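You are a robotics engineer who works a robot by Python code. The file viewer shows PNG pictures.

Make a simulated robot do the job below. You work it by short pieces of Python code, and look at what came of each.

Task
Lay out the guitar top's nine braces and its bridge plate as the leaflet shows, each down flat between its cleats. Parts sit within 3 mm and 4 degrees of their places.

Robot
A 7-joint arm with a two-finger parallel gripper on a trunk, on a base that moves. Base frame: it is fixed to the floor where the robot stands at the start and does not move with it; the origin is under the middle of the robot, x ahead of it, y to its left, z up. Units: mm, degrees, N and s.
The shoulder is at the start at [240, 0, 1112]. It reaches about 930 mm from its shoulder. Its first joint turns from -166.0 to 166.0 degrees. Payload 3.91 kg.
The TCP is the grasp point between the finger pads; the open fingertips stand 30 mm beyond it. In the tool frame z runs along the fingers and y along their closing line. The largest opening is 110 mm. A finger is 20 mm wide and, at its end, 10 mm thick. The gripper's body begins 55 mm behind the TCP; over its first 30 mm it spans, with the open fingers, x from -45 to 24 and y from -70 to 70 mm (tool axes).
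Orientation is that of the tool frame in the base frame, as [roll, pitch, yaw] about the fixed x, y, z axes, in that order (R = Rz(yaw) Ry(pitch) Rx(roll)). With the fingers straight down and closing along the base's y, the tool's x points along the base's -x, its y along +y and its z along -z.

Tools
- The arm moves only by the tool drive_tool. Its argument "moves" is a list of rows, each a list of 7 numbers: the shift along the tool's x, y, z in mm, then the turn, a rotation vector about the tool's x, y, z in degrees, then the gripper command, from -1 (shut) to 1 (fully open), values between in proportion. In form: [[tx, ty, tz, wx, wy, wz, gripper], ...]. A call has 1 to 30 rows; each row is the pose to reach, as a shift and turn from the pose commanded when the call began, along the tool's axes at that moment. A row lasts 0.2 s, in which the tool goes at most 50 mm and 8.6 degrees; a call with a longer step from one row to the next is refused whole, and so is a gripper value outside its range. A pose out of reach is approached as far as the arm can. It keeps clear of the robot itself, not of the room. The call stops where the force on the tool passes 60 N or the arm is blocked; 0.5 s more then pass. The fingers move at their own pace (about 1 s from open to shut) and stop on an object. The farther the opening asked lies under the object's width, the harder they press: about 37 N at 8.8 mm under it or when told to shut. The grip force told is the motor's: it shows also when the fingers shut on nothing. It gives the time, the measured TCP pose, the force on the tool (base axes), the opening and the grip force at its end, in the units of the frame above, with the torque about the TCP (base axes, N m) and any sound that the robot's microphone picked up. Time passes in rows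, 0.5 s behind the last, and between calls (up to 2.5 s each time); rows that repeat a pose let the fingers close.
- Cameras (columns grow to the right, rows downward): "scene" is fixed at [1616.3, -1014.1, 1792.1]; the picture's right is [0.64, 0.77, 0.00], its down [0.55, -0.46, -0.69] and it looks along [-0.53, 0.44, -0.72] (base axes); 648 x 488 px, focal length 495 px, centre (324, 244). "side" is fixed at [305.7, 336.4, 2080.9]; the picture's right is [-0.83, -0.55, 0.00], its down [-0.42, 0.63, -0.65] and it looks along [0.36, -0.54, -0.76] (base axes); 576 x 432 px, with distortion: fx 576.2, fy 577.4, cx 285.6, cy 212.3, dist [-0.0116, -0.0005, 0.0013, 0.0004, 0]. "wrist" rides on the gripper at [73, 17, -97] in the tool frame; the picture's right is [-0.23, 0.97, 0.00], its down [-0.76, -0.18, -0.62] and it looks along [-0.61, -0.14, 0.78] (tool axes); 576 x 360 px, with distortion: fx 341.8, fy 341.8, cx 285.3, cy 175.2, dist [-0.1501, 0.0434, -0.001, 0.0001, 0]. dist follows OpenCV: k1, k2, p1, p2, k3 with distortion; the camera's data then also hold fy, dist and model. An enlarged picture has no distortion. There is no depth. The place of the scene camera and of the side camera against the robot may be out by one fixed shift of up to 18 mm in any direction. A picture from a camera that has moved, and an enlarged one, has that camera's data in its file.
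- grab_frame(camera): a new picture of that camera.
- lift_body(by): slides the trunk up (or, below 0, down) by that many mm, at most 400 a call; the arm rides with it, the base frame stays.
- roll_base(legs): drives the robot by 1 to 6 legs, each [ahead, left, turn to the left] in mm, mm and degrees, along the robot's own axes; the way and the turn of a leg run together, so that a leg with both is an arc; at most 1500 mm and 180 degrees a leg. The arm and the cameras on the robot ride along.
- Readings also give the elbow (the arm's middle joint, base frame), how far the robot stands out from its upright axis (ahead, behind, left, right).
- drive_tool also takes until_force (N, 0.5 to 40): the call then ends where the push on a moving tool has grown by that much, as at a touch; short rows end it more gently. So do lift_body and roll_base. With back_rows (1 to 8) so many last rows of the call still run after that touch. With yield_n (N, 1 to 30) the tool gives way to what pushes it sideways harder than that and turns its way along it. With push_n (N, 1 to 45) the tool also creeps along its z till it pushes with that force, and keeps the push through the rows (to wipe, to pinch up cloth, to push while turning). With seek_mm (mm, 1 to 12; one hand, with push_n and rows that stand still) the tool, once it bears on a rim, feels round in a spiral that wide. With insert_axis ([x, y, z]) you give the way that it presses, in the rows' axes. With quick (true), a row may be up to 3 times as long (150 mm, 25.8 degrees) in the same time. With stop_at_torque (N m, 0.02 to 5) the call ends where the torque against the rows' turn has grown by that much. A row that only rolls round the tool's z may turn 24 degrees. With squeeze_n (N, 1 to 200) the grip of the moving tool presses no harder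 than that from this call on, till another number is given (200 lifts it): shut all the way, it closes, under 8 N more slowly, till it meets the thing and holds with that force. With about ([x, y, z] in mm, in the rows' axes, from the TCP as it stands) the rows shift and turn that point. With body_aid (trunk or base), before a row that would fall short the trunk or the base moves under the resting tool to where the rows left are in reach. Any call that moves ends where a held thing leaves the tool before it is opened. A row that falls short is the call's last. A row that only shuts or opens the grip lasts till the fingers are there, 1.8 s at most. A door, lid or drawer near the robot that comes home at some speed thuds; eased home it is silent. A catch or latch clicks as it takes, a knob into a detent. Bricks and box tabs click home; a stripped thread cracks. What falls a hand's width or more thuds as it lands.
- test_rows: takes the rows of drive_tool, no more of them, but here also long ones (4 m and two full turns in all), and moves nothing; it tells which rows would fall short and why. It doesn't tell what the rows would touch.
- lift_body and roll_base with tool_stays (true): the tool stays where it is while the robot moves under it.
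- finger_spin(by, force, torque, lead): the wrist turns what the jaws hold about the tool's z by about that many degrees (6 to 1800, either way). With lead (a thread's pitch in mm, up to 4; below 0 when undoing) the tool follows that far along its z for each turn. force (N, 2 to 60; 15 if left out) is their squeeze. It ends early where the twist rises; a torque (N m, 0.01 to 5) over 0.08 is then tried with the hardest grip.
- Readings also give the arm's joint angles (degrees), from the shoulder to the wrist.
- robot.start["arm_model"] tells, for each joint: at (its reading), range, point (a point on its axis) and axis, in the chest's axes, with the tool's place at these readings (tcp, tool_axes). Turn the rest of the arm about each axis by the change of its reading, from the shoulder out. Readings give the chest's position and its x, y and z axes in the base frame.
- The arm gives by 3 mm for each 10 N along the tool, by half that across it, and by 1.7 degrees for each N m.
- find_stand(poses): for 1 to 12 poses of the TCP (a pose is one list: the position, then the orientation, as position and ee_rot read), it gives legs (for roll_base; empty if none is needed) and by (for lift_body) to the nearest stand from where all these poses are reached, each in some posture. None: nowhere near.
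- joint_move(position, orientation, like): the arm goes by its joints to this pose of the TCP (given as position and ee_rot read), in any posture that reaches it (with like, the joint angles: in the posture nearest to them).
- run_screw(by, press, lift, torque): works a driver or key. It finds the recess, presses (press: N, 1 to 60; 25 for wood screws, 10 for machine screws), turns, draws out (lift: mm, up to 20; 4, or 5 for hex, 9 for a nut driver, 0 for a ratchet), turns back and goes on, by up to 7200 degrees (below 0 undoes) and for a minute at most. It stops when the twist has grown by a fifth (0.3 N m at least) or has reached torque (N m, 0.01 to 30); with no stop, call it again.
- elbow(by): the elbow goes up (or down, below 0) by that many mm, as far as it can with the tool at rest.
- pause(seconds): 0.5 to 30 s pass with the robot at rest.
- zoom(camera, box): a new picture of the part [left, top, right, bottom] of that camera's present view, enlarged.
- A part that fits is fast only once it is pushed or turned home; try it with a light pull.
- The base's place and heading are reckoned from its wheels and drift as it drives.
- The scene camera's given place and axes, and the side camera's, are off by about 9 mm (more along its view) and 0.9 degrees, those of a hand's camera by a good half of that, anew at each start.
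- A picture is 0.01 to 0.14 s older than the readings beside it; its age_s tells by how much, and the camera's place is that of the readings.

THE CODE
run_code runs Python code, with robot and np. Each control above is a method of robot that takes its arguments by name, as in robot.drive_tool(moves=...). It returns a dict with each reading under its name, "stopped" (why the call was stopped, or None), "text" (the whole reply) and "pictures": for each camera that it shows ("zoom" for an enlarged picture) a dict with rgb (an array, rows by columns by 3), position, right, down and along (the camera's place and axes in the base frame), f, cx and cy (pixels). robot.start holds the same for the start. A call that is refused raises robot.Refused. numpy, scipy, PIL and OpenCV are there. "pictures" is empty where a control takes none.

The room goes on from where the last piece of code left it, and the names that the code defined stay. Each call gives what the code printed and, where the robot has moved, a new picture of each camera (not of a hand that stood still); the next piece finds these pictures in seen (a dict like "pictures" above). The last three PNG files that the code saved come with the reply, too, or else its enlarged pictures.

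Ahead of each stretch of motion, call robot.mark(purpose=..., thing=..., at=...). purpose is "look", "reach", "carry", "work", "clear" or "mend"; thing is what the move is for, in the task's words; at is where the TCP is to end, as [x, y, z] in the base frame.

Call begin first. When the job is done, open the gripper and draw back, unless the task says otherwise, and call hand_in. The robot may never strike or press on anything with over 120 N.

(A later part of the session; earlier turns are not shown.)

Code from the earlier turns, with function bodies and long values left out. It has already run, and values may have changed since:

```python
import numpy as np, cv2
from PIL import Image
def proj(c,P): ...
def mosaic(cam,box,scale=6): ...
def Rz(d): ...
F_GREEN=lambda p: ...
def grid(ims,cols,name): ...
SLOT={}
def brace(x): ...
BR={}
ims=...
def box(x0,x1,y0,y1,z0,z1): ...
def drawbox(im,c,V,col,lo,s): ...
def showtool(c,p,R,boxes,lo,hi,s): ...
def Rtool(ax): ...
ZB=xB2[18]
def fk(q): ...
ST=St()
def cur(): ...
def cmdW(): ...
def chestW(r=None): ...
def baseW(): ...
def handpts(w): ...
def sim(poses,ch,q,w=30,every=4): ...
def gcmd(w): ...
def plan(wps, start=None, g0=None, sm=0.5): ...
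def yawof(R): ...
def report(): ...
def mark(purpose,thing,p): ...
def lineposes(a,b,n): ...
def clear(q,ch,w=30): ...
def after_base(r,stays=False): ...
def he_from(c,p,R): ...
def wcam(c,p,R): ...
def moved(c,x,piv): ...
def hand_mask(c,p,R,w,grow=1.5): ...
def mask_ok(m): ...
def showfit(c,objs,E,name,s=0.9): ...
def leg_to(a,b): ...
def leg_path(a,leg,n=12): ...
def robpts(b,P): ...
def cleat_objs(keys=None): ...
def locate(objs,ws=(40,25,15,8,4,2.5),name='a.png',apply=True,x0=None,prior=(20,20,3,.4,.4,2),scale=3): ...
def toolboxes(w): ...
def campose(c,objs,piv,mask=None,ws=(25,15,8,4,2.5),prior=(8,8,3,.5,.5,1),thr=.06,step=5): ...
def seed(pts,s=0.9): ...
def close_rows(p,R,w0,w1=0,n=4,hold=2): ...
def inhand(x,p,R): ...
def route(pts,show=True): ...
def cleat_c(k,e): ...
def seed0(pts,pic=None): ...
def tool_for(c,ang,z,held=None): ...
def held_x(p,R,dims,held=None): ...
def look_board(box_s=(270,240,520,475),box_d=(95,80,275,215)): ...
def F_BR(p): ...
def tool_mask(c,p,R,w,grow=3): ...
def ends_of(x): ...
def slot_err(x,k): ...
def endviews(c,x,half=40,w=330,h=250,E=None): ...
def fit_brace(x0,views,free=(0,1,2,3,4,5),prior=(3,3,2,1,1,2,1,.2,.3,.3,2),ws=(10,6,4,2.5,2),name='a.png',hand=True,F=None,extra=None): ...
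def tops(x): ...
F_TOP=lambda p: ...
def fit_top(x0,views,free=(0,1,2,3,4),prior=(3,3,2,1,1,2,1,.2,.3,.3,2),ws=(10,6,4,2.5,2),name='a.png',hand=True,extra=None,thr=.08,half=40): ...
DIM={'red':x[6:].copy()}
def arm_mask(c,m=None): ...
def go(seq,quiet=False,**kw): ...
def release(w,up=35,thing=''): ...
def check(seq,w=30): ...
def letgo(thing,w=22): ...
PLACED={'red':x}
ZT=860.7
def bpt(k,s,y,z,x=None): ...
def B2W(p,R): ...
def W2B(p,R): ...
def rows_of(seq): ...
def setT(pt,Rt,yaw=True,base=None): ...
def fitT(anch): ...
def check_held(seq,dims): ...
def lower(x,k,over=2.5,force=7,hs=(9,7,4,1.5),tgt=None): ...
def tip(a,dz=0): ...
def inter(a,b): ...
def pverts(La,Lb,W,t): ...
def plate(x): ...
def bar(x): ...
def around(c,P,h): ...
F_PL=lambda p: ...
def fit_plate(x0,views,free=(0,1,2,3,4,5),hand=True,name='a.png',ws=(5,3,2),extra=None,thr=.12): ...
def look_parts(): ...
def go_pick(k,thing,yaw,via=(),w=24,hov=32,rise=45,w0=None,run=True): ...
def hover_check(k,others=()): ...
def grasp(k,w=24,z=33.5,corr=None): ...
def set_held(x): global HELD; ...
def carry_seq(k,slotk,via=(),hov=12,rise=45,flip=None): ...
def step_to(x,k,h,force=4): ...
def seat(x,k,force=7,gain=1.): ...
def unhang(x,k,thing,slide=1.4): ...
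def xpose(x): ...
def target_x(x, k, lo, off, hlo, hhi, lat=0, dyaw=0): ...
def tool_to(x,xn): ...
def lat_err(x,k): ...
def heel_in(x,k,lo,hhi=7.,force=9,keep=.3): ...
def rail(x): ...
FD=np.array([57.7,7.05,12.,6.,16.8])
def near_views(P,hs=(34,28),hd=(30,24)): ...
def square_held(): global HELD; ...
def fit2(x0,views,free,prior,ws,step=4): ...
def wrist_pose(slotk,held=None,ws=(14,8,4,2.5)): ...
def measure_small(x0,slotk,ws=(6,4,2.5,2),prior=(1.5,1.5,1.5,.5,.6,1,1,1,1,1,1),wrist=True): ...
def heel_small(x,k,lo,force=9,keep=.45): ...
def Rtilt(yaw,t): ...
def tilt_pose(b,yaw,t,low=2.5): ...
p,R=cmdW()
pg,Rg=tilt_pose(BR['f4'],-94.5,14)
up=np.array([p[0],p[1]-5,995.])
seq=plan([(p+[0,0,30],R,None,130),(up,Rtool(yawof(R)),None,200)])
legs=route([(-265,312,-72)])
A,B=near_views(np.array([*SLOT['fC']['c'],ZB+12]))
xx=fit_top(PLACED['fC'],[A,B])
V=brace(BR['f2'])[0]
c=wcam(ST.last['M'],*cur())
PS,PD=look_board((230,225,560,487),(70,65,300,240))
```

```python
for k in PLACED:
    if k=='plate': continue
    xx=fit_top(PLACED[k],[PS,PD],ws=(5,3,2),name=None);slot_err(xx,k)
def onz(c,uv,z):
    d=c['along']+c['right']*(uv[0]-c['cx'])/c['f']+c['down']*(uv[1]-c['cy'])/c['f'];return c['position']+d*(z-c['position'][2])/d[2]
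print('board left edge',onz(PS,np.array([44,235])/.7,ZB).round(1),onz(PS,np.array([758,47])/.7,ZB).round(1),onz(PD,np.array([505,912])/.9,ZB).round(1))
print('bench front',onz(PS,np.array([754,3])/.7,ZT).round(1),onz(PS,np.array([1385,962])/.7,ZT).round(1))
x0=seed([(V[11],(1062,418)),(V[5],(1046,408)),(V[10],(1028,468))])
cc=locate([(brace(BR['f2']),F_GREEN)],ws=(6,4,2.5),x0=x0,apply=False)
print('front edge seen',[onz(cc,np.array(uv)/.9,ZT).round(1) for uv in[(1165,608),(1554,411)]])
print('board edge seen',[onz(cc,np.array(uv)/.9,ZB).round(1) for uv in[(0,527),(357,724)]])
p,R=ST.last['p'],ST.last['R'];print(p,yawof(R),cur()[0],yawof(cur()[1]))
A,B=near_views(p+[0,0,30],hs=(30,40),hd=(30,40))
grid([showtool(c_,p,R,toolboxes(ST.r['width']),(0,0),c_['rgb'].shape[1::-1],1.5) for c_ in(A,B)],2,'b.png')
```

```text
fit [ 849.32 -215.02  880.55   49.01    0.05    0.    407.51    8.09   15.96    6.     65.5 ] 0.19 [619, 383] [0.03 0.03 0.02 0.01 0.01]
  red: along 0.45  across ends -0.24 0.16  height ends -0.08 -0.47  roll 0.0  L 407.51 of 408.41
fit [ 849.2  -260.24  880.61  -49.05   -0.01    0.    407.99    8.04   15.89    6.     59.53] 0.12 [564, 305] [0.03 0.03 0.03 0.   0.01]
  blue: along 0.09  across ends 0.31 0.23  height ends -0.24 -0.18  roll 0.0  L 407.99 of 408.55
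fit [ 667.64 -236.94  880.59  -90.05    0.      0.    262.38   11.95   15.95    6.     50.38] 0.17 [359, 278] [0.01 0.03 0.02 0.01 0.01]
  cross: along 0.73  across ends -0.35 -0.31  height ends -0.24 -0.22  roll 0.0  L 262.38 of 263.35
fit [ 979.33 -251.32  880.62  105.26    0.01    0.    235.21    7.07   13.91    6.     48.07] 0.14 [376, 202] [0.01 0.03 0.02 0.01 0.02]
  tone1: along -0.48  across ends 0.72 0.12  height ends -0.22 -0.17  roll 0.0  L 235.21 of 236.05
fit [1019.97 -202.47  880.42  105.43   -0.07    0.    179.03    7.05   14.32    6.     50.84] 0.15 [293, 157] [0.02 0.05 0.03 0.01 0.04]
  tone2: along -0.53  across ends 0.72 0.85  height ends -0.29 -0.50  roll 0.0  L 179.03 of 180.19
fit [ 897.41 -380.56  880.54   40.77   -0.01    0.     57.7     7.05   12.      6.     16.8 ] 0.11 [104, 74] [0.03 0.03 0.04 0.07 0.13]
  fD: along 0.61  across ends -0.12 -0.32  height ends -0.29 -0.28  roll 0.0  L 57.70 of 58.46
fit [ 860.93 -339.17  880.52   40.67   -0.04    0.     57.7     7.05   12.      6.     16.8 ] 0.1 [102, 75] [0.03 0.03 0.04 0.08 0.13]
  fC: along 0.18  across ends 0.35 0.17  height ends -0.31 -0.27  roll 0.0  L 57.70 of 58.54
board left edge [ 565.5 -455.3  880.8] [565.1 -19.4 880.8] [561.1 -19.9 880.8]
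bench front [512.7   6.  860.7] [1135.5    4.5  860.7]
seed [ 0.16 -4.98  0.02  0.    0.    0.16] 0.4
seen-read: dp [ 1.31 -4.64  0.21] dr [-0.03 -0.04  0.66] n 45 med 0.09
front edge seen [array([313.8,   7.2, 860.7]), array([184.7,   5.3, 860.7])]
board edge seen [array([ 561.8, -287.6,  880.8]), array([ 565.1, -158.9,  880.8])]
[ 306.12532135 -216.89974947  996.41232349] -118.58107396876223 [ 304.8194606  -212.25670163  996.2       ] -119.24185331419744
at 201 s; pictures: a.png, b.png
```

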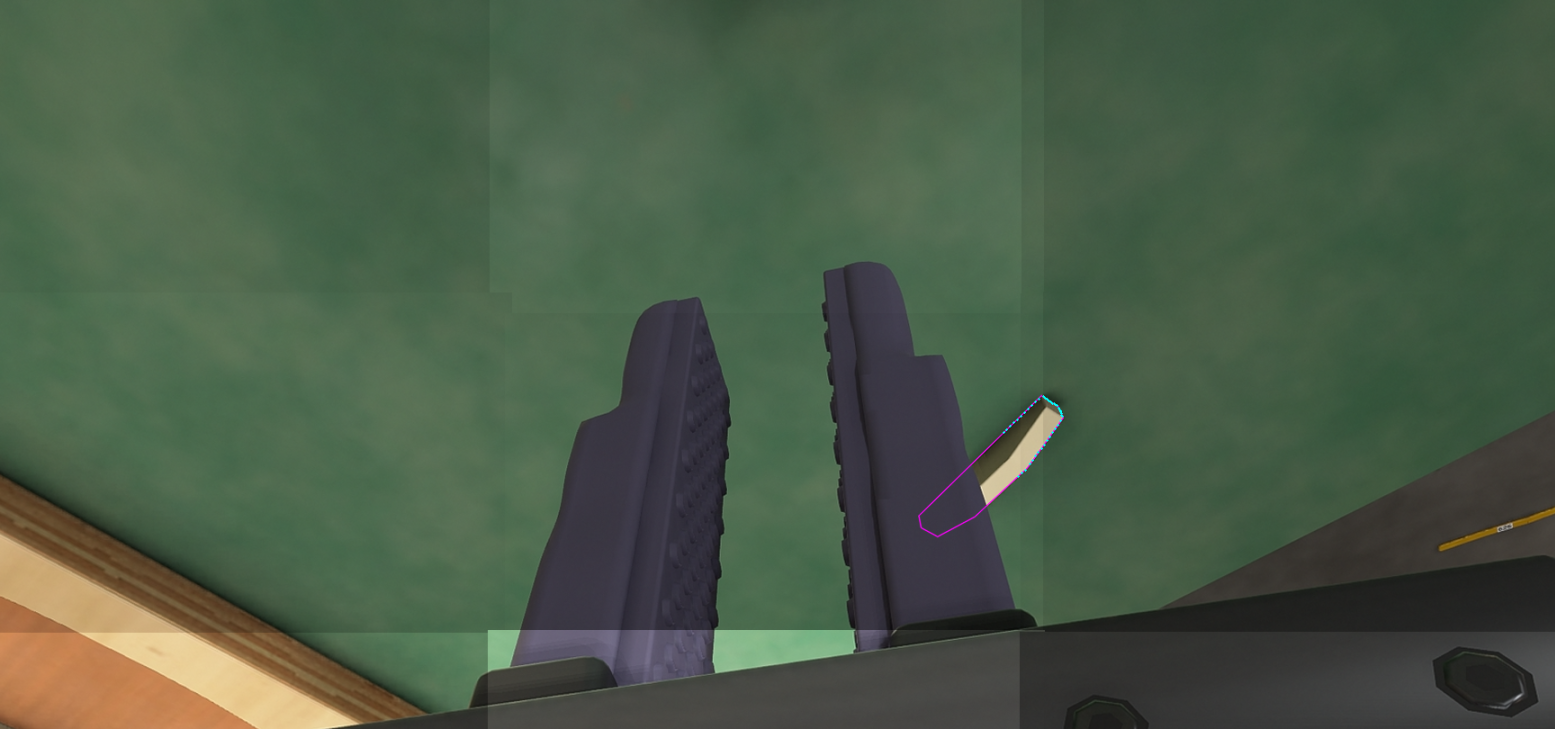

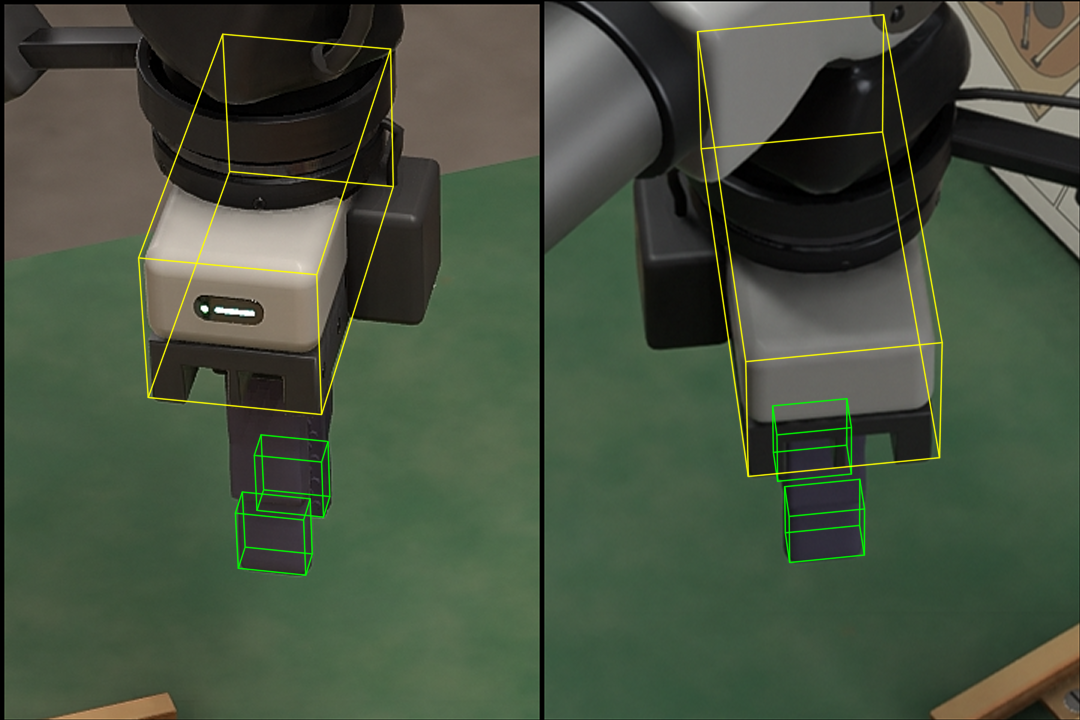

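```python
q=np.array(ST.r['joint angles']);ch=chestW();t,Rt,pts,axs=fk(q);el=ch[0]+ch[1]@pts[3];ax=ch[1]@axs[3];ax=ax*np.sign(ax[2]);print(el,ax,ch[0]+ch[1]@t,cur()[0])
A,B=near_views(el+ax*45,hs=(30,26),hd=(34,30))
ims=[]
for c_ in(A,B):
    im=c_['rgb'].copy()
    for s in(30,40,50,60): cv2.circle(im,tuple(proj(c_,el+ax*s).round().astype(int).tolist()),2,(255,0,255),-1)
    ims.append(cv2.resize(im,None,fx=2,fy=2,interpolation=cv2.INTER_CUBIC))
Image.fromarray(ims[0]).save('a.png');Image.fromarray(ims[1]).save('b.png')
M_=ST.last['M']['rgb'].astype(float)
def edge_pts(a,b,ch_,sg,n=14,w=8):
    o=[]
    for s in np.linspace(0,1,n):
        u,v=(np.array(a)+(np.array(b)-a)*s)/.9;u=int(u);v=int(v);col=ch_(M_[v-w:v+w+1,u-1:u+2].mean(1));g=sg*np.diff(col);i=g.argmax();j=np.arange(max(i-2,0),min(i+3,len(g)));wv=np.clip(g[j],0,None)
        o.append((u,v-w+(j*wv).sum()/wv.sum()+.5))
    return np.array(o)
E1=np.array([onz(cc,uv,ZT) for uv in edge_pts((1185,598),(1545,416),lambda c:c[:,1]-c[:,0],-1)]);print('front',np.degrees(np.polyfit(E1[:,0],E1[:,1],1)[0]),E1[[0,-1]].round(1))
E1=np.array([onz(cc,uv,ZB) for uv in edge_pts((5,530),(170,620),lambda c:c.sum(1),1)]);print('board',-np.degrees(np.polyfit(E1[:,1],E1[:,0],1)[0]),E1[[0,-1]].round(1))
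```

```text
[ 190.83039673  126.82471092 1194.52046003] [-0.07188819 -0.00708768  0.99738063] [ 308.85516157 -214.83327905  995.59776562] [ 304.8194606  -212.25670163  996.2       ]
Traceback (most recent call last):
  File "code112", line 2, in <module>
    A,B=near_views(el+ax*45,hs=(30,26),hd=(34,30))
        ~~~~~~~~~~^^^^^^^^^^^^^^^^^^^^^^^^^^^^^^^^
  File "code93", line 6, in near_views
    u,v=proj(c0,P);o.append(fx(mosaic(cam,[int(u-h[0]),int(v-h[1]),int(u+h[0]),int(v+h[1])]),cam))
                               ~~~~~~^^^^^^^^^^^^^^^^^^^^^^^^^^^^^^^^^^^^^^^^^^^^^^^^^^^^^^^
  File "code4", line 42, in mosaic
    z=robot.zoom(camera=cam,box=[x0,y0,x0+tw,y0+th])['pictures']['zoom']
      ~~~~~~~~~~^^^^^^^^^^^^^^^^^^^^^^^^^^^^^^^^^^^^
Refused: -1 is not a number from 0 to 488
at 201 s; pictures: none, as the robot has not moved
```

```python
A,B=near_views(el+ax*45,hs=(30,22),hd=(34,30))
ims=[]
for c_ in(A,B):
    im=c_['rgb'].copy()
    for s in(30,40,50,60): cv2.circle(im,tuple(proj(c_,el+ax*s).round().astype(int).tolist()),2,(255,0,255),-1)
    ims.append(cv2.resize(im,None,fx=2,fy=2,interpolation=cv2.INTER_CUBIC))
Image.fromarray(ims[0]).save('a.png');Image.fromarray(ims[1]).save('b.png')
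M_=ST.last['M']['rgb'].astype(float)
def edge_pts(a,b,ch_,sg,n=14,w=8):
    o=[]
    for s in np.linspace(0,1,n):
        u,v=(np.array(a)+(np.array(b)-a)*s)/.9;u=int(u);v=int(v);col=ch_(M_[v-w:v+w+1,u-1:u+2].mean(1));g=sg*np.diff(col);i=g.argmax();j=np.arange(max(i-2,0),min(i+3,len(g)));wv=np.clip(g[j],0,None)
        o.append((u,v-w+(j*wv).sum()/wv.sum()+.5))
    return np.array(o)
E1=np.array([onz(cc,uv,ZT) for uv in edge_pts((1185,598),(1545,416),lambda c:c[:,1]-c[:,0],-1)]);print('front',np.degrees(np.polyfit(E1[:,0],E1[:,1],1)[0]),E1[[0,-1]].round(1))
E1=np.array([onz(cc,uv,ZB) for uv in edge_pts((5,530),(170,620),lambda c:c.sum(1),1)]);print('board',-np.degrees(np.polyfit(E1[:,1],E1[:,0],1)[0]),E1[[0,-1]].round(1))
```

```text
front 0.36426584510308685 [[305.5   5.7 860.7]
 [187.3   5.  860.7]]
board 0.8895445325466095 [[ 564.5 -285.3  880.8]
 [ 564.6 -232.2  880.8]]
at 201 s; pictures: a.png, b.png
```

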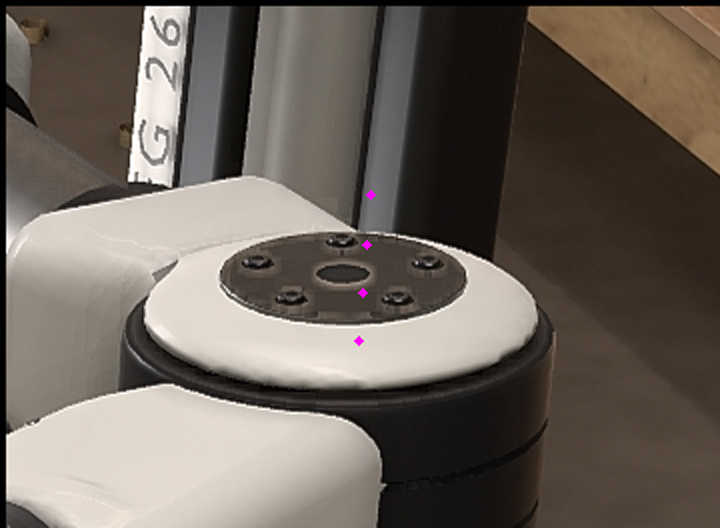

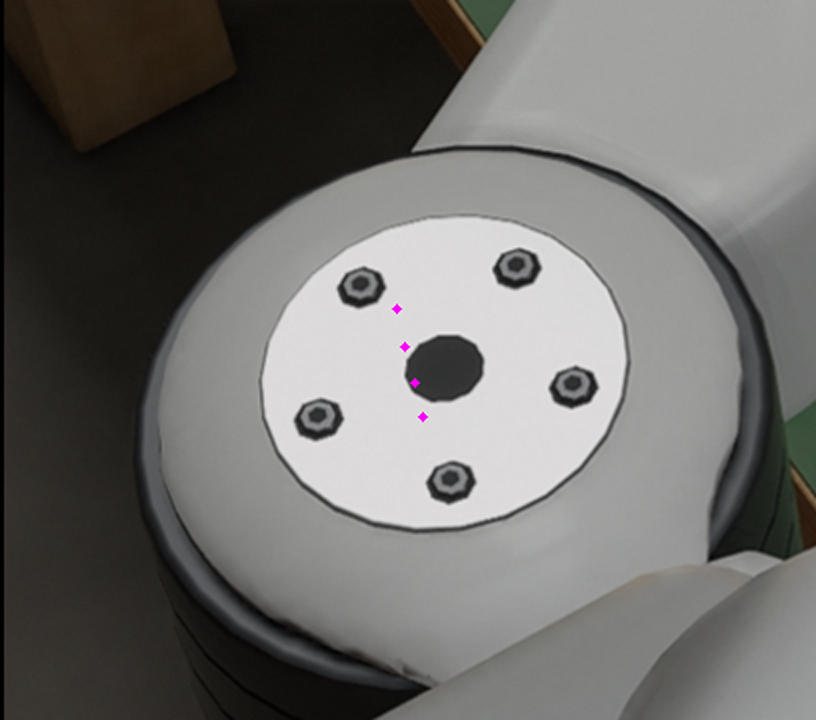

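```python
p,R=cur();setT(p+[0.8,-4.5,0],Rz(.25)@R);print(baseW(),cur()[0])
pg,Rg=tilt_pose(BR['f4'],BR['f4'][3]-180,14);p,R=cmdW()
hv=pg+[0,0,26]
seq=plan([([30,-330,1000],Rtilt(-104,6),None,235),([-8,-440,990],Rtilt(-98,10),None,235),([2,-560,962],Rg,None,200),(hv+[-6,4,16],Rg,None,150),(hv,Rg,None,100)])
check(seq,18)
_=sim([s[:2] for s in seq]+[(pg,Rg)],chestW(),np.array(ST.r['joint angles']),18,every=1)
```

```text
[-243.75438692  312.71868123  -71.59185331] [ 305.6194606  -216.75670163  996.2       ]
rows 18 clear {'upper': [240, 468], 'fore': [23, 118], 'hand': [45, 34]} ik err 0.0 q end [-23.  86.  91.  49.  93.  72.  -3.] q range [-84.  86.  88.  49.  85.  72. -22.] [-23.  95.  91. 114.  93.  90.  40.] | every row is in reach
[ 297. -220.  996.] [-84.  94.  89.  90.  85.  90.  40.] 0.0 {'upper': (530, 760), 'fore': (263, 466), 'hand': (168, 417), 'elbow': array([ 190.,  125., 1195.])}
[ 272. -231.  997.] [-83.  94.  89.  94.  85.  90.  35.] 0.0 {'upper': (529, 760), 'fore': (256, 457), 'hand': (160, 407), 'elbow': array([ 190.,  124., 1195.])}
[ 233. -247.  997.] [-83.  94.  89.  99.  85.  89.  27.] 0.0 {'upper': (526, 760), 'fore': (244, 444), 'hand': (147, 391), 'elbow': array([ 190.,  118., 1195.])}
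[ 191. -264.  998.] [-81.  94.  88. 104.  85.  88.  18.] 0.0 {'upper': (520, 760), 'fore': (233, 430), 'hand': (133, 373), 'elbow': array([ 191.,  106., 1196.])}
[ 149. -281.  998.] [-78.  94.  88. 108.  85.  87.   9.] 0.0 {'upper': (512, 760), 'fore': (221, 416), 'hand': (119, 356), 'elbow': array([ 192.,   90., 1197.])}
[ 108. -298.  999.] [-75.  94.  88. 111.  85.  86.   0.] 0.0 {'upper': (499, 744), 'fore': (209, 402), 'hand': (107, 339), 'elbow': array([ 191.,   70., 1198.])}
[  67. -316.  999.] [-71.  95.  88. 114.  86.  85.  -9.] 0.0 {'upper': (478, 719), 'fore': (199, 388), 'hand': (95, 322), 'elbow': array([ 189.,   44., 1199.])}
[  35. -342.  998.] [-66.  95.  88. 113.  87.  84. -15.] 0.0 {'upper': (450, 686), 'fore': (186, 365), 'hand': (88, 297), 'elbow': array([ 184.,   12., 1199.])}
[  14. -378.  996.] [-60.  94.  89. 109.  88.  83. -20.] 0.0 {'upper': (418, 650), 'fore': (167, 335), 'hand': (83, 262), 'elbow': array([ 175.,  -25., 1197.])}
[   1. -420.  991.] [-54.  94.  89. 103.  90.  81. -22.] 0.0 {'upper': (385, 614), 'fore': (143, 298), 'hand': (64, 223), 'elbow': array([ 162.,  -60., 1193.])}
[  -4. -459.  985.] [-48.  93.  90.  96.  91.  80. -22.] 0.0 {'upper': (356, 584), 'fore': (119, 264), 'hand': (56, 186), 'elbow': array([ 147.,  -91., 1187.])}
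[  -3. -497.  977.] [-43.  92.  91.  88.  92.  78. -21.] 0.0 {'upper': (329, 557), 'fore': (94, 230), 'hand': (49, 150), 'elbow': array([ 131., -117., 1181.])}
[   0. -533.  968.] [-38.  91.  91.  80.  93.  77. -18.] 0.0 {'upper': (304, 532), 'fore': (73, 198), 'hand': (45, 116), 'elbow': array([ 113., -142., 1173.])}
[   6. -565.  958.] [-34.  90.  91.  71.  93.  75. -15.] 0.0 {'upper': (281, 510), 'fore': (56, 169), 'hand': (49, 85), 'elbow': array([  93., -165., 1166.])}
[  14. -591.  946.] [-29.  88.  91.  62.  93.  74. -10.] 0.0 {'upper': (262, 490), 'fore': (40, 144), 'hand': (50, 60), 'elbow': array([  72., -185., 1158.])}
[  21. -608.  933.] [-26.  87.  91.  54.  93.  73.  -6.] 0.0 {'upper': (248, 476), 'fore': (29, 127), 'hand': (47, 43), 'elbow': array([  55., -199., 1151.])}
[  26. -616.  924.] [-24.  86.  91.  50.  93.  73.  -4.] 0.0 {'upper': (242, 469), 'fore': (25, 119), 'hand': (49, 35), 'elbow': array([  45., -206., 1146.])}
[  27. -617.  921.] [-23.  86.  91.  49.  93.  72.  -3.] 0.0 {'upper': (240, 468), 'fore': (23, 118), 'hand': (49, 34), 'elbow': array([  44., -207., 1144.])}
[  27. -617.  895.] [-23.  84.  92.  48.  93.  70.  -3.] 0.0 {'upper': (234, 467), 'fore': (22, 118), 'hand': (59, 34), 'elbow': array([  40., -208., 1130.])}
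at 201 s; pictures: scene, wrist, side
```

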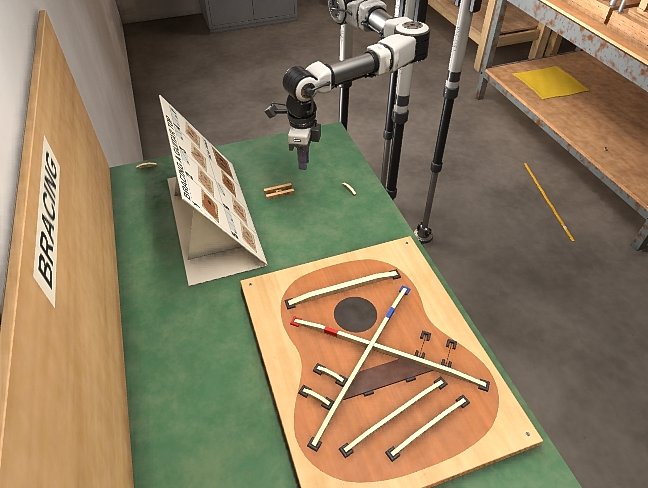

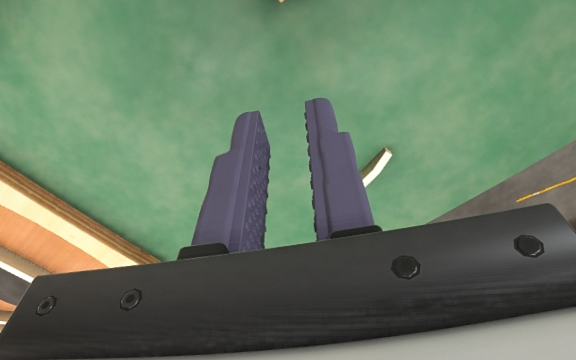

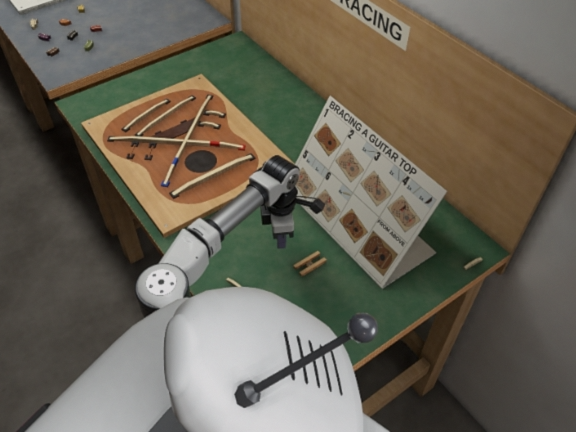

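```python
q=np.array(ST.r['joint angles']);ch=chestW();t,Rt,pts,axs=fk(q);Wp=pts@ch[1].T+ch[0];Ax=axs@ch[1].T
ims=[]
A,B=near_views(Wp[5]-Ax[4]*40,hs=(45,34),hd=(45,34))
for c_ in(A,B):
    im=c_['rgb'].copy();n3=np.cross(Ax[4],Ax[5]);Rb=np.c_[Ax[4],Ax[5],n3]
    drawbox(im,c_,box(-98,35,-44,44,-35,35)@Rb.T+Wp[5]+[-2.5,0,0],(255,255,0),np.zeros(2),1);ims.append(im)
A,B=near_views(np.array([106,-532,1124.]),hs=(20,20),hd=(20,20))
for c_ in(A,B):
    im=c_['rgb'].copy();cv2.circle(im,tuple(proj(c_,np.array([106,-532,1124.])).round().astype(int).tolist()),3,(255,0,255),-1);ims.append(cv2.resize(im,(408,408)))
grid(ims,2,'a.png')
```

```text
Traceback (most recent call last):
  File "code115", line 10, in <module>
    grid(ims,2,'a.png')
    ~~~~^^^^^^^^^^^^^^^
  File "code12", line 73, in grid
    Image.fromarray(np.vstack([np.hstack(ims[i:i+cols]) for i in range(0,len(ims),cols)])).save(name)
                    ~~~~~~~~~^^^^^^^^^^^^^^^^^^^^^^^^^^^^^^^^^^^^^^^^^^^^^^^^^^^^^^^^^^^^
ValueError: all the input array dimensions except for the concatenation axis must match exactly, but along dimension 1, the array at index 0 has size 1080 and the array at index 1 has size 816
at 201 s; pictures: 1308_zoom.png, 1310_zoom.png, 1312_zoom.png
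```

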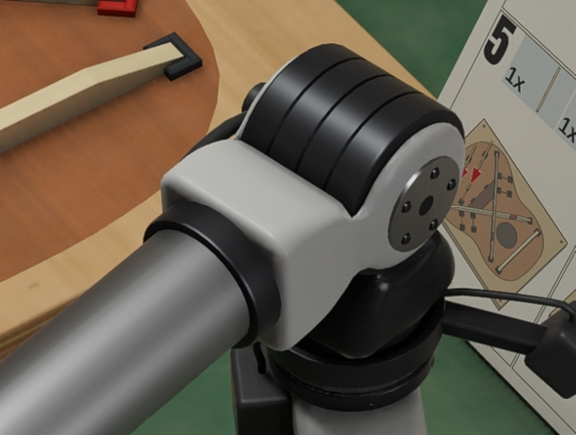

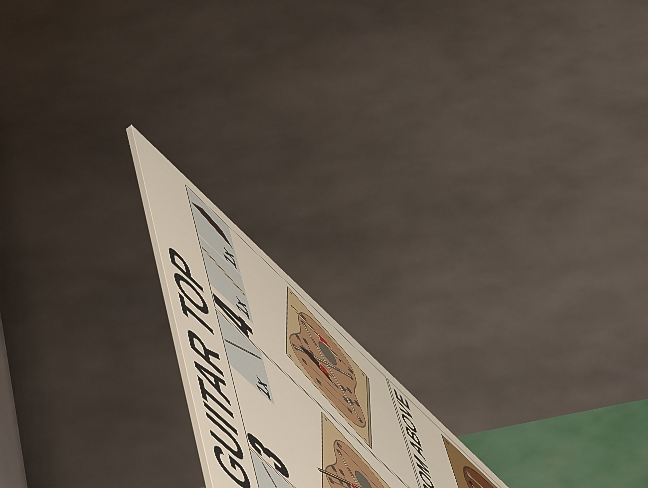

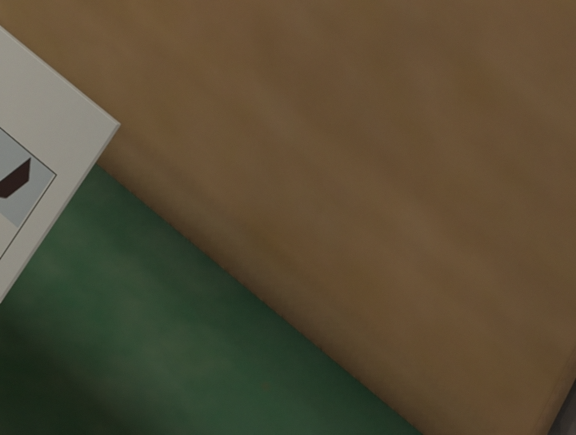

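```python
grid(ims[:2],2,'a.png');grid(ims[2:],2,'b.png')
im=cv2.resize(cv2.imread('a.png'),None,fx=1.4,fy=1.4);cv2.imwrite('a.png',im)
```

```text
at 201 s; pictures: b.png, a.png
```

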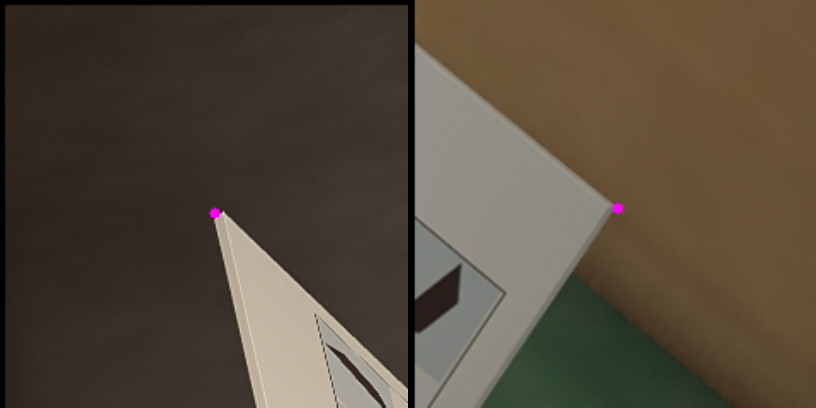

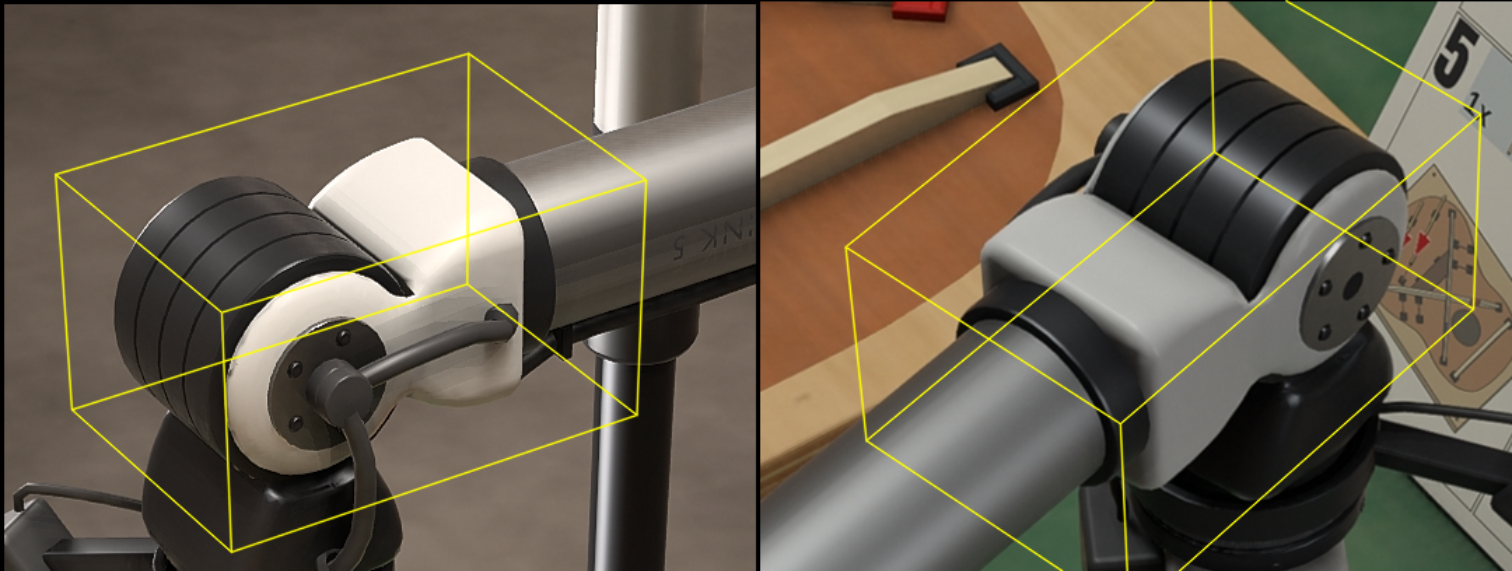

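```python
mark('reach','finger brace',pg);go(seq)
print(clear(np.array(ST.r['joint angles']),chestW(),18))
hover_check('f4')
```

```text
t 205.5 stopped None | W [  28.1 -617.6  921.7] yaw -94.49 z-axis [ -1.27 -13.61] | err [ 1.  -0.9  1. ] [ 0.21  0.18 -0.01]
  F [0.8, -0.3, 0.4] T [0.0, -0.01, 0.0] w 17.6 gf 0.0 q [-22.0, 86.2, 91.7, 46.1, 91.8, 72.4, -1.5] elbowW [  40. -212. 1143.] chest z 1168.8 base [-244.   312.7  -71.6]
  >> joints allow a turn about the tool's z of: [170.0, -170.0]
{'upper': (238, 463), 'fore': (21, 113), 'hand': (51, 29), 'elbow': array([  36., -212., 1144.])}
seen-read: dp [-1.76  2.15  1.24] dr [0.02 0.1  0.13] n 141 med 0.11
tool seen [  26.37 -615.48  922.94] -94.34 cmd [  27.17 -616.77  920.73] -94.53
at 205 s; pictures: scene, wrist, side, a.png
```

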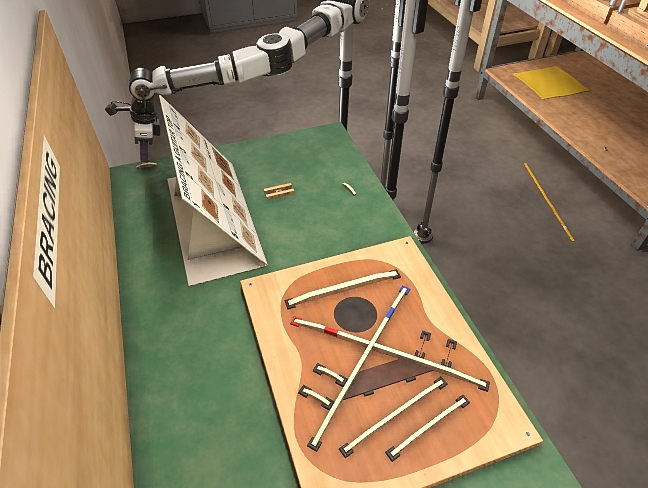

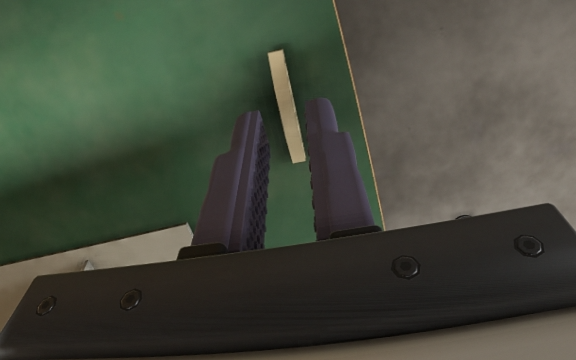

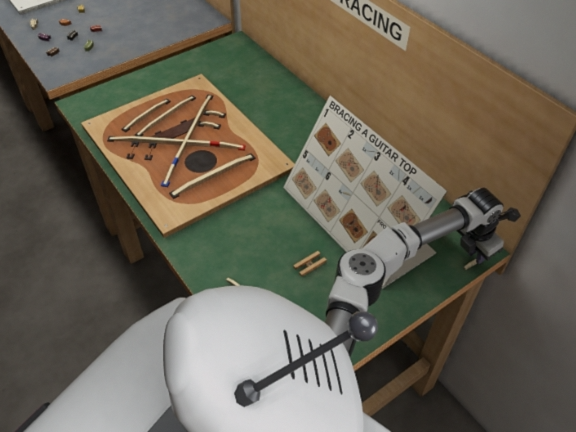

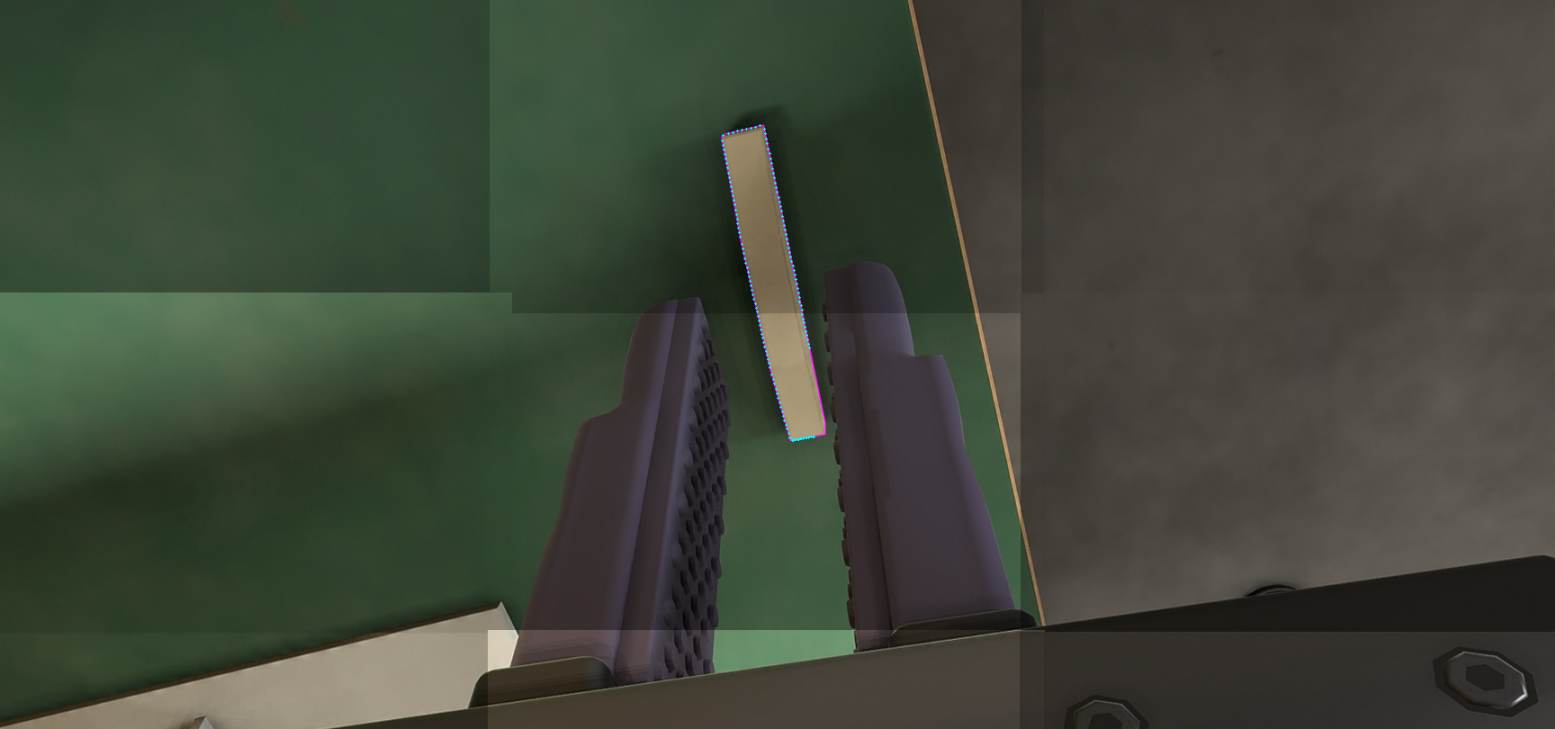

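```python
pgc=pg+[0.5,-1.0,-0.9]
r=go(plan([(pgc,Rg,None,70)],sm=.4)+close_rows(pgc,Rg,18,0,2,2))
A,B=near_views(np.array([*BR['f4'][:2],ZT+10]))
x=fit_top(BR['f4'],[A,B],free=(0,1,3),ws=(5,3,2),half=30,name='b.png')
cc=locate([(brace(x),F_GREEN)],ws=(12,6,2.5),apply=False,prior=(2,2,1.5,.1,.1,.4),name='a.png');print(ST.last['p'],cmdW()[0])
```

```text
t 208.1 stopped None | W [  29.8 -618.3  892.3] yaw -94.49 z-axis [ -1.18 -13.71] | err [ 2.1 -0.5 -1.5] [0.11 0.09 0.01]
  F [-0.9, -1.2, 0.1] T [-0.01, -0.01, 0.05] w 6.0 gf 37.0 q [-21.1, 84.0, 92.4, 44.2, 92.4, 70.2, -0.5] elbowW [  33. -212. 1133.] chest z 1168.8 base [-243.9  312.6  -71.6]
  >> mean force: [0.05, 0.2, 0.1]
  >> joints allow a turn about the tool's z of: [170.0, -170.0]
fit [  27.09 -623.23  860.7    84.98    0.      0.     57.7     7.05   12.      6.     16.8 ] 0.23 [29, 15] [0.11 0.08 0.25]
numpy/_core/fromnumeric.py:3860: RuntimeWarning: Mean of empty slice.
  return _methods._mean(a, axis=axis, dtype=dtype,
numpy/_core/_methods.py:144: RuntimeWarning: invalid value encountered in scalar divide
  ret = ret.dtype.type(ret / rcount)
seen-read: dp [-0.  0.  0.] dr [ 0.  0. -0.] n 0 med nan
[  29.75871057 -618.29025956  892.3       ] [  27.66705003 -617.76701637  893.82809074]
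at 208 s; pictures: scene, wrist, side, b.png, a.png
```

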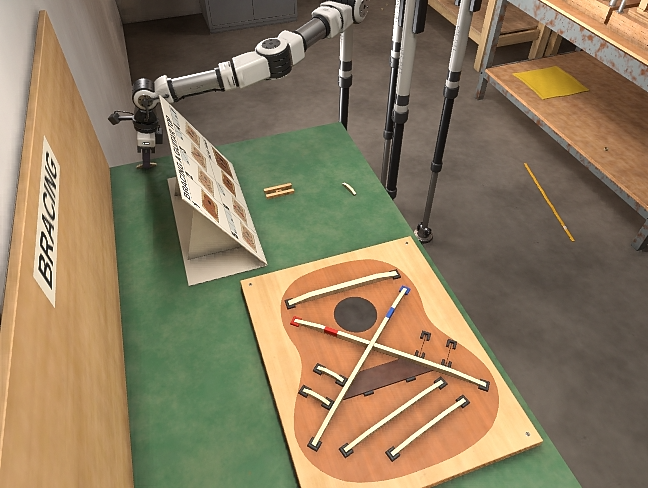

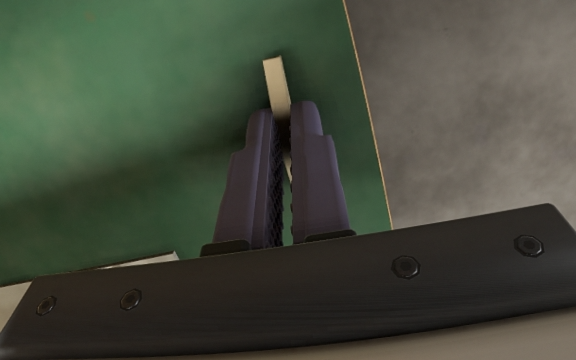

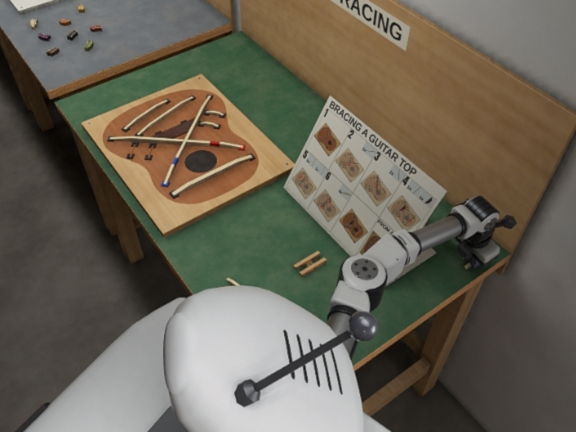

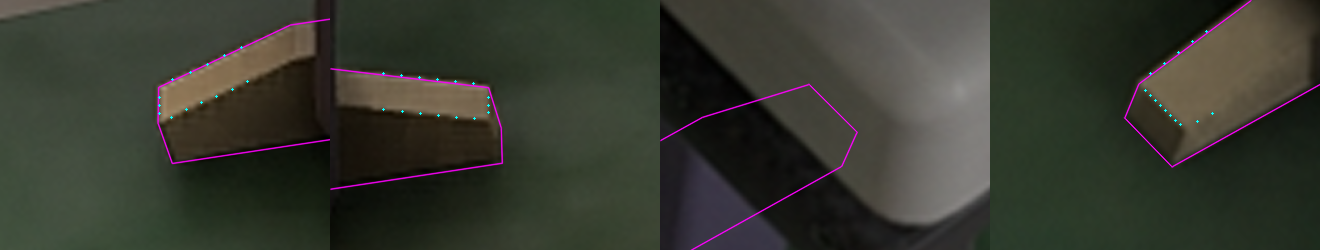

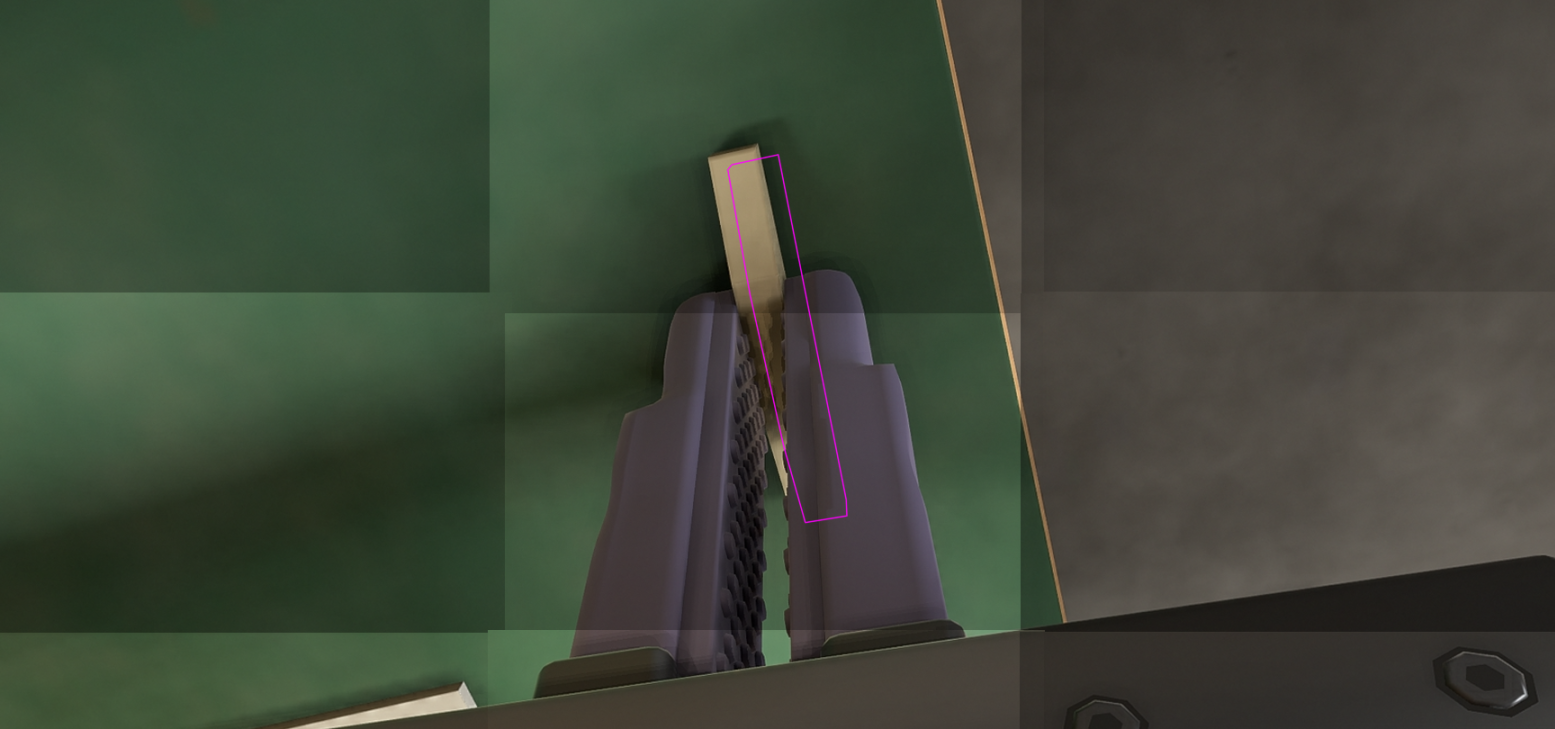

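```python
DIM['f4']=FD
pt=cur()[0]+[-1.76,2.15,1.24];t_,Rh_=inhand(x,pt,cmdW()[1]);print(t_);HELD=(np.array([t_[0],0,t_[2]]),Rh_);square_held()
p,R=cmdW();xh=held_x(p,R,FD);print(xh[:6])
s=SLOT['fB'];dy=(s['ang']-xh[3]+90)%180-90;ph,Rh=tool_for(s['c'],xh[3]+dy,ZB+12);print(dy,ph,yawof(Rh))
last=np.array([510,388,-82.]);a=baseW()
Q_=Rz(a[2]-last[2]);pt_=Q_@(ph+[-8,8,60]-[last[0],last[1],0])+[a[0],a[1],0];Rt_=Q_@Rh;print(pt_,yawof(Rt_))
seq=plan([(p+[-3,2,28],R,None,110),([2,-560,962],R,None,170),([-8,-440,990],R,None,235),([30,-330,995],Rz(12)@R,None,235),(pt_,Rt_,None,235)])
check(seq,8);check_held(seq,FD)
_=sim([s_[:2] for s_ in seq],chestW(),np.array(ST.r['joint angles']),8,every=2)
print(route([last]))
```

```text
[-1.02020761  0.34399419 33.59098526]
[  27.1038676  -624.88125139  860.98809074   85.47374753    0.            0.        ]
53.57558353343987 [891.58313984 -90.29359711 925.65834595] -40.95066893333901
[208.46440129 -82.42985257 985.65834595] -30.542522247536464
rows 18 clear {'upper': [235, 466], 'fore': [22, 118], 'hand': [44, 33]} ik err 0.0 q end [-114.   96.   90.  131.   98.   79.  -59.] q range [-114.   85.   89.   48.   93.   70.  -59.] [-23.  96.  93. 132.  98.  79.  -3.] | every row is in reach
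held part: leaflet 81 back board 68
[  27. -617.  898.] [-23.  85.  93.  48.  93.  70.  -3.] 0.0 {'upper': (235, 466), 'fore': (22, 118), 'hand': (58, 33), 'elbow': array([  40., -208., 1134.])}
[  19. -601.  930.] [-27.  87.  92.  57.  93.  73.  -8.] 0.0 {'upper': (252, 482), 'fore': (32, 134), 'hand': (47, 50), 'elbow': array([  62., -193., 1151.])}
[   2. -544.  963.] [-37.  91.  92.  77.  93.  75. -18.] 0.0 {'upper': (299, 527), 'fore': (67, 191), 'hand': (44, 107), 'elbow': array([ 108., -148., 1172.])}
[  -4. -459.  984.] [-50.  93.  91.  99.  93.  76. -27.] 0.0 {'upper': (365, 593), 'fore': (126, 276), 'hand': (54, 192), 'elbow': array([ 152.,  -81., 1189.])}
[  16. -371.  993.] [-63.  95.  90. 115.  94.  77. -37.] 0.0 {'upper': (439, 673), 'fore': (189, 364), 'hand': (86, 278), 'elbow': array([ 181.,   -1., 1200.])}
[  58. -292.  994.] [-78.  96.  89. 125.  95.  78. -46.] 0.0 {'upper': (512, 760), 'fore': (244, 442), 'hand': (119, 352), 'elbow': array([ 191.,   86., 1205.])}
[ 110. -219.  991.] [-91.  96.  89. 131.  96.  78. -53.] 0.0 {'upper': (551, 760), 'fore': (295, 509), 'hand': (169, 424), 'elbow': array([ 180.,  172., 1207.])}
[ 163. -146.  988.] [-104.   96.   89.  132.   97.   79.  -57.] 0.0 {'upper': (563, 760), 'fore': (349, 574), 'hand': (231, 501), 'elbow': array([ 152.,  249., 1207.])}
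[203. -90. 986.] [-113.   96.   90.  131.   97.   79.  -59.] 0.0 {'upper': (563, 760), 'fore': (389, 622), 'hand': (284, 565), 'elbow': array([ 123.,  295., 1206.])}
[208. -82. 986.] [-114.   96.   90.  131.   98.   79.  -59.] 0.0 {'upper': (563, 760), 'fore': (394, 628), 'hand': (291, 574), 'elbow': array([ 119.,  301., 1206.])}
[ 99.  752.3 -10.4] leg clearance 50 min v 320.0 hand [ 319. -584.  892.] [ 611. -577.  892.] hand min v -614.0
[[98.97656418585055, 752.2514079070096, -10.40814668580255]]
at 208 s; pictures: scene, wrist, side
```

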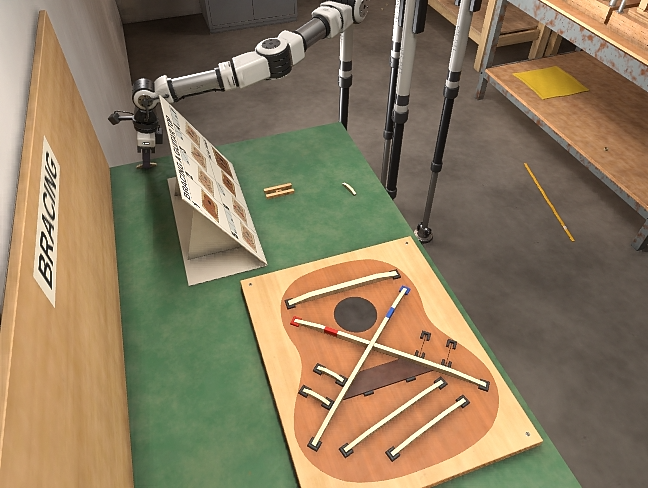

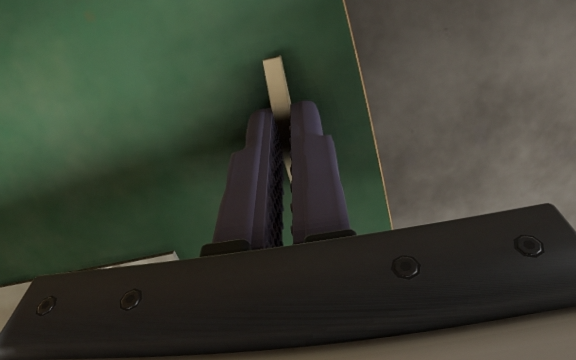

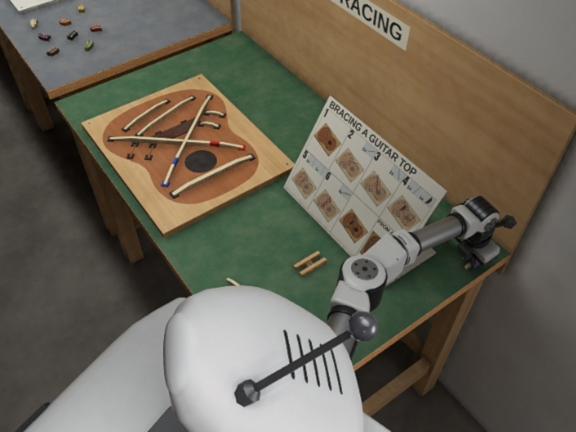

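```python
mark('carry','finger brace',ph-[0,0,12]);go(seq)
legs=route([last])
if not ST.r['stopped'] and 4<ST.r['width']<8 and np.linalg.norm(cur()[0]-pt_)<6:
    after_base(robot.roll_base(legs=legs))
    ST.last=dict(M=mosaic('wrist',[0,0,576,270],scale=3))
    objs=cleat_objs(['fA','fB'])+[(tops(PLACED[k]),F_TOP) for k in PLACED if k!='plate']
    c=wcam(ST.last['M'],*cur());_=showfit(c,objs,None,'a.png')
```

```text
t 212.2 stopped None | W [208.1 -84.  985.6] yaw -30.29 z-axis [11.92 -7.08] | err [-0.3 -1.5 -0.1] [-0.08  0.05  0.23]
  F [-0.6, 0.4, -0.6] T [0.01, 0.01, 0.0] w 6.0 gf 37.6 q [-113.8, 94.7, 89.7, 130.2, 98.1, 79.7, -59.0] elbowW [ 120.  303. 1201.] chest z 1168.8 base [-243.9  312.6  -71.6]
  >> joints allow a turn about the tool's z of: [230.0, -120.0]
[ 99.  752.3 -10.4] leg clearance 50 min v 320.0 hand [546. -69. 986.] [883. -84. 986.] hand min v -84.0
t 218.7 stopped None | W [893.8 -79.3 985.4] yaw -41.09 z-axis [10.38 -9.19] | err [0. 0. 0.] [0. 0. 0.]
  F [0.2, 0.3, -0.4] T [-0.03, 0.0, 0.01] w 6.0 gf 36.7 q [-113.8, 94.7, 89.7, 130.2, 98.1, 79.7, -59.0] elbowW [ 884.  316. 1197.] chest z 1170.5 base [525.1 390.6 -82.3]
at 219 s; pictures: scene, wrist, side, a.png
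```

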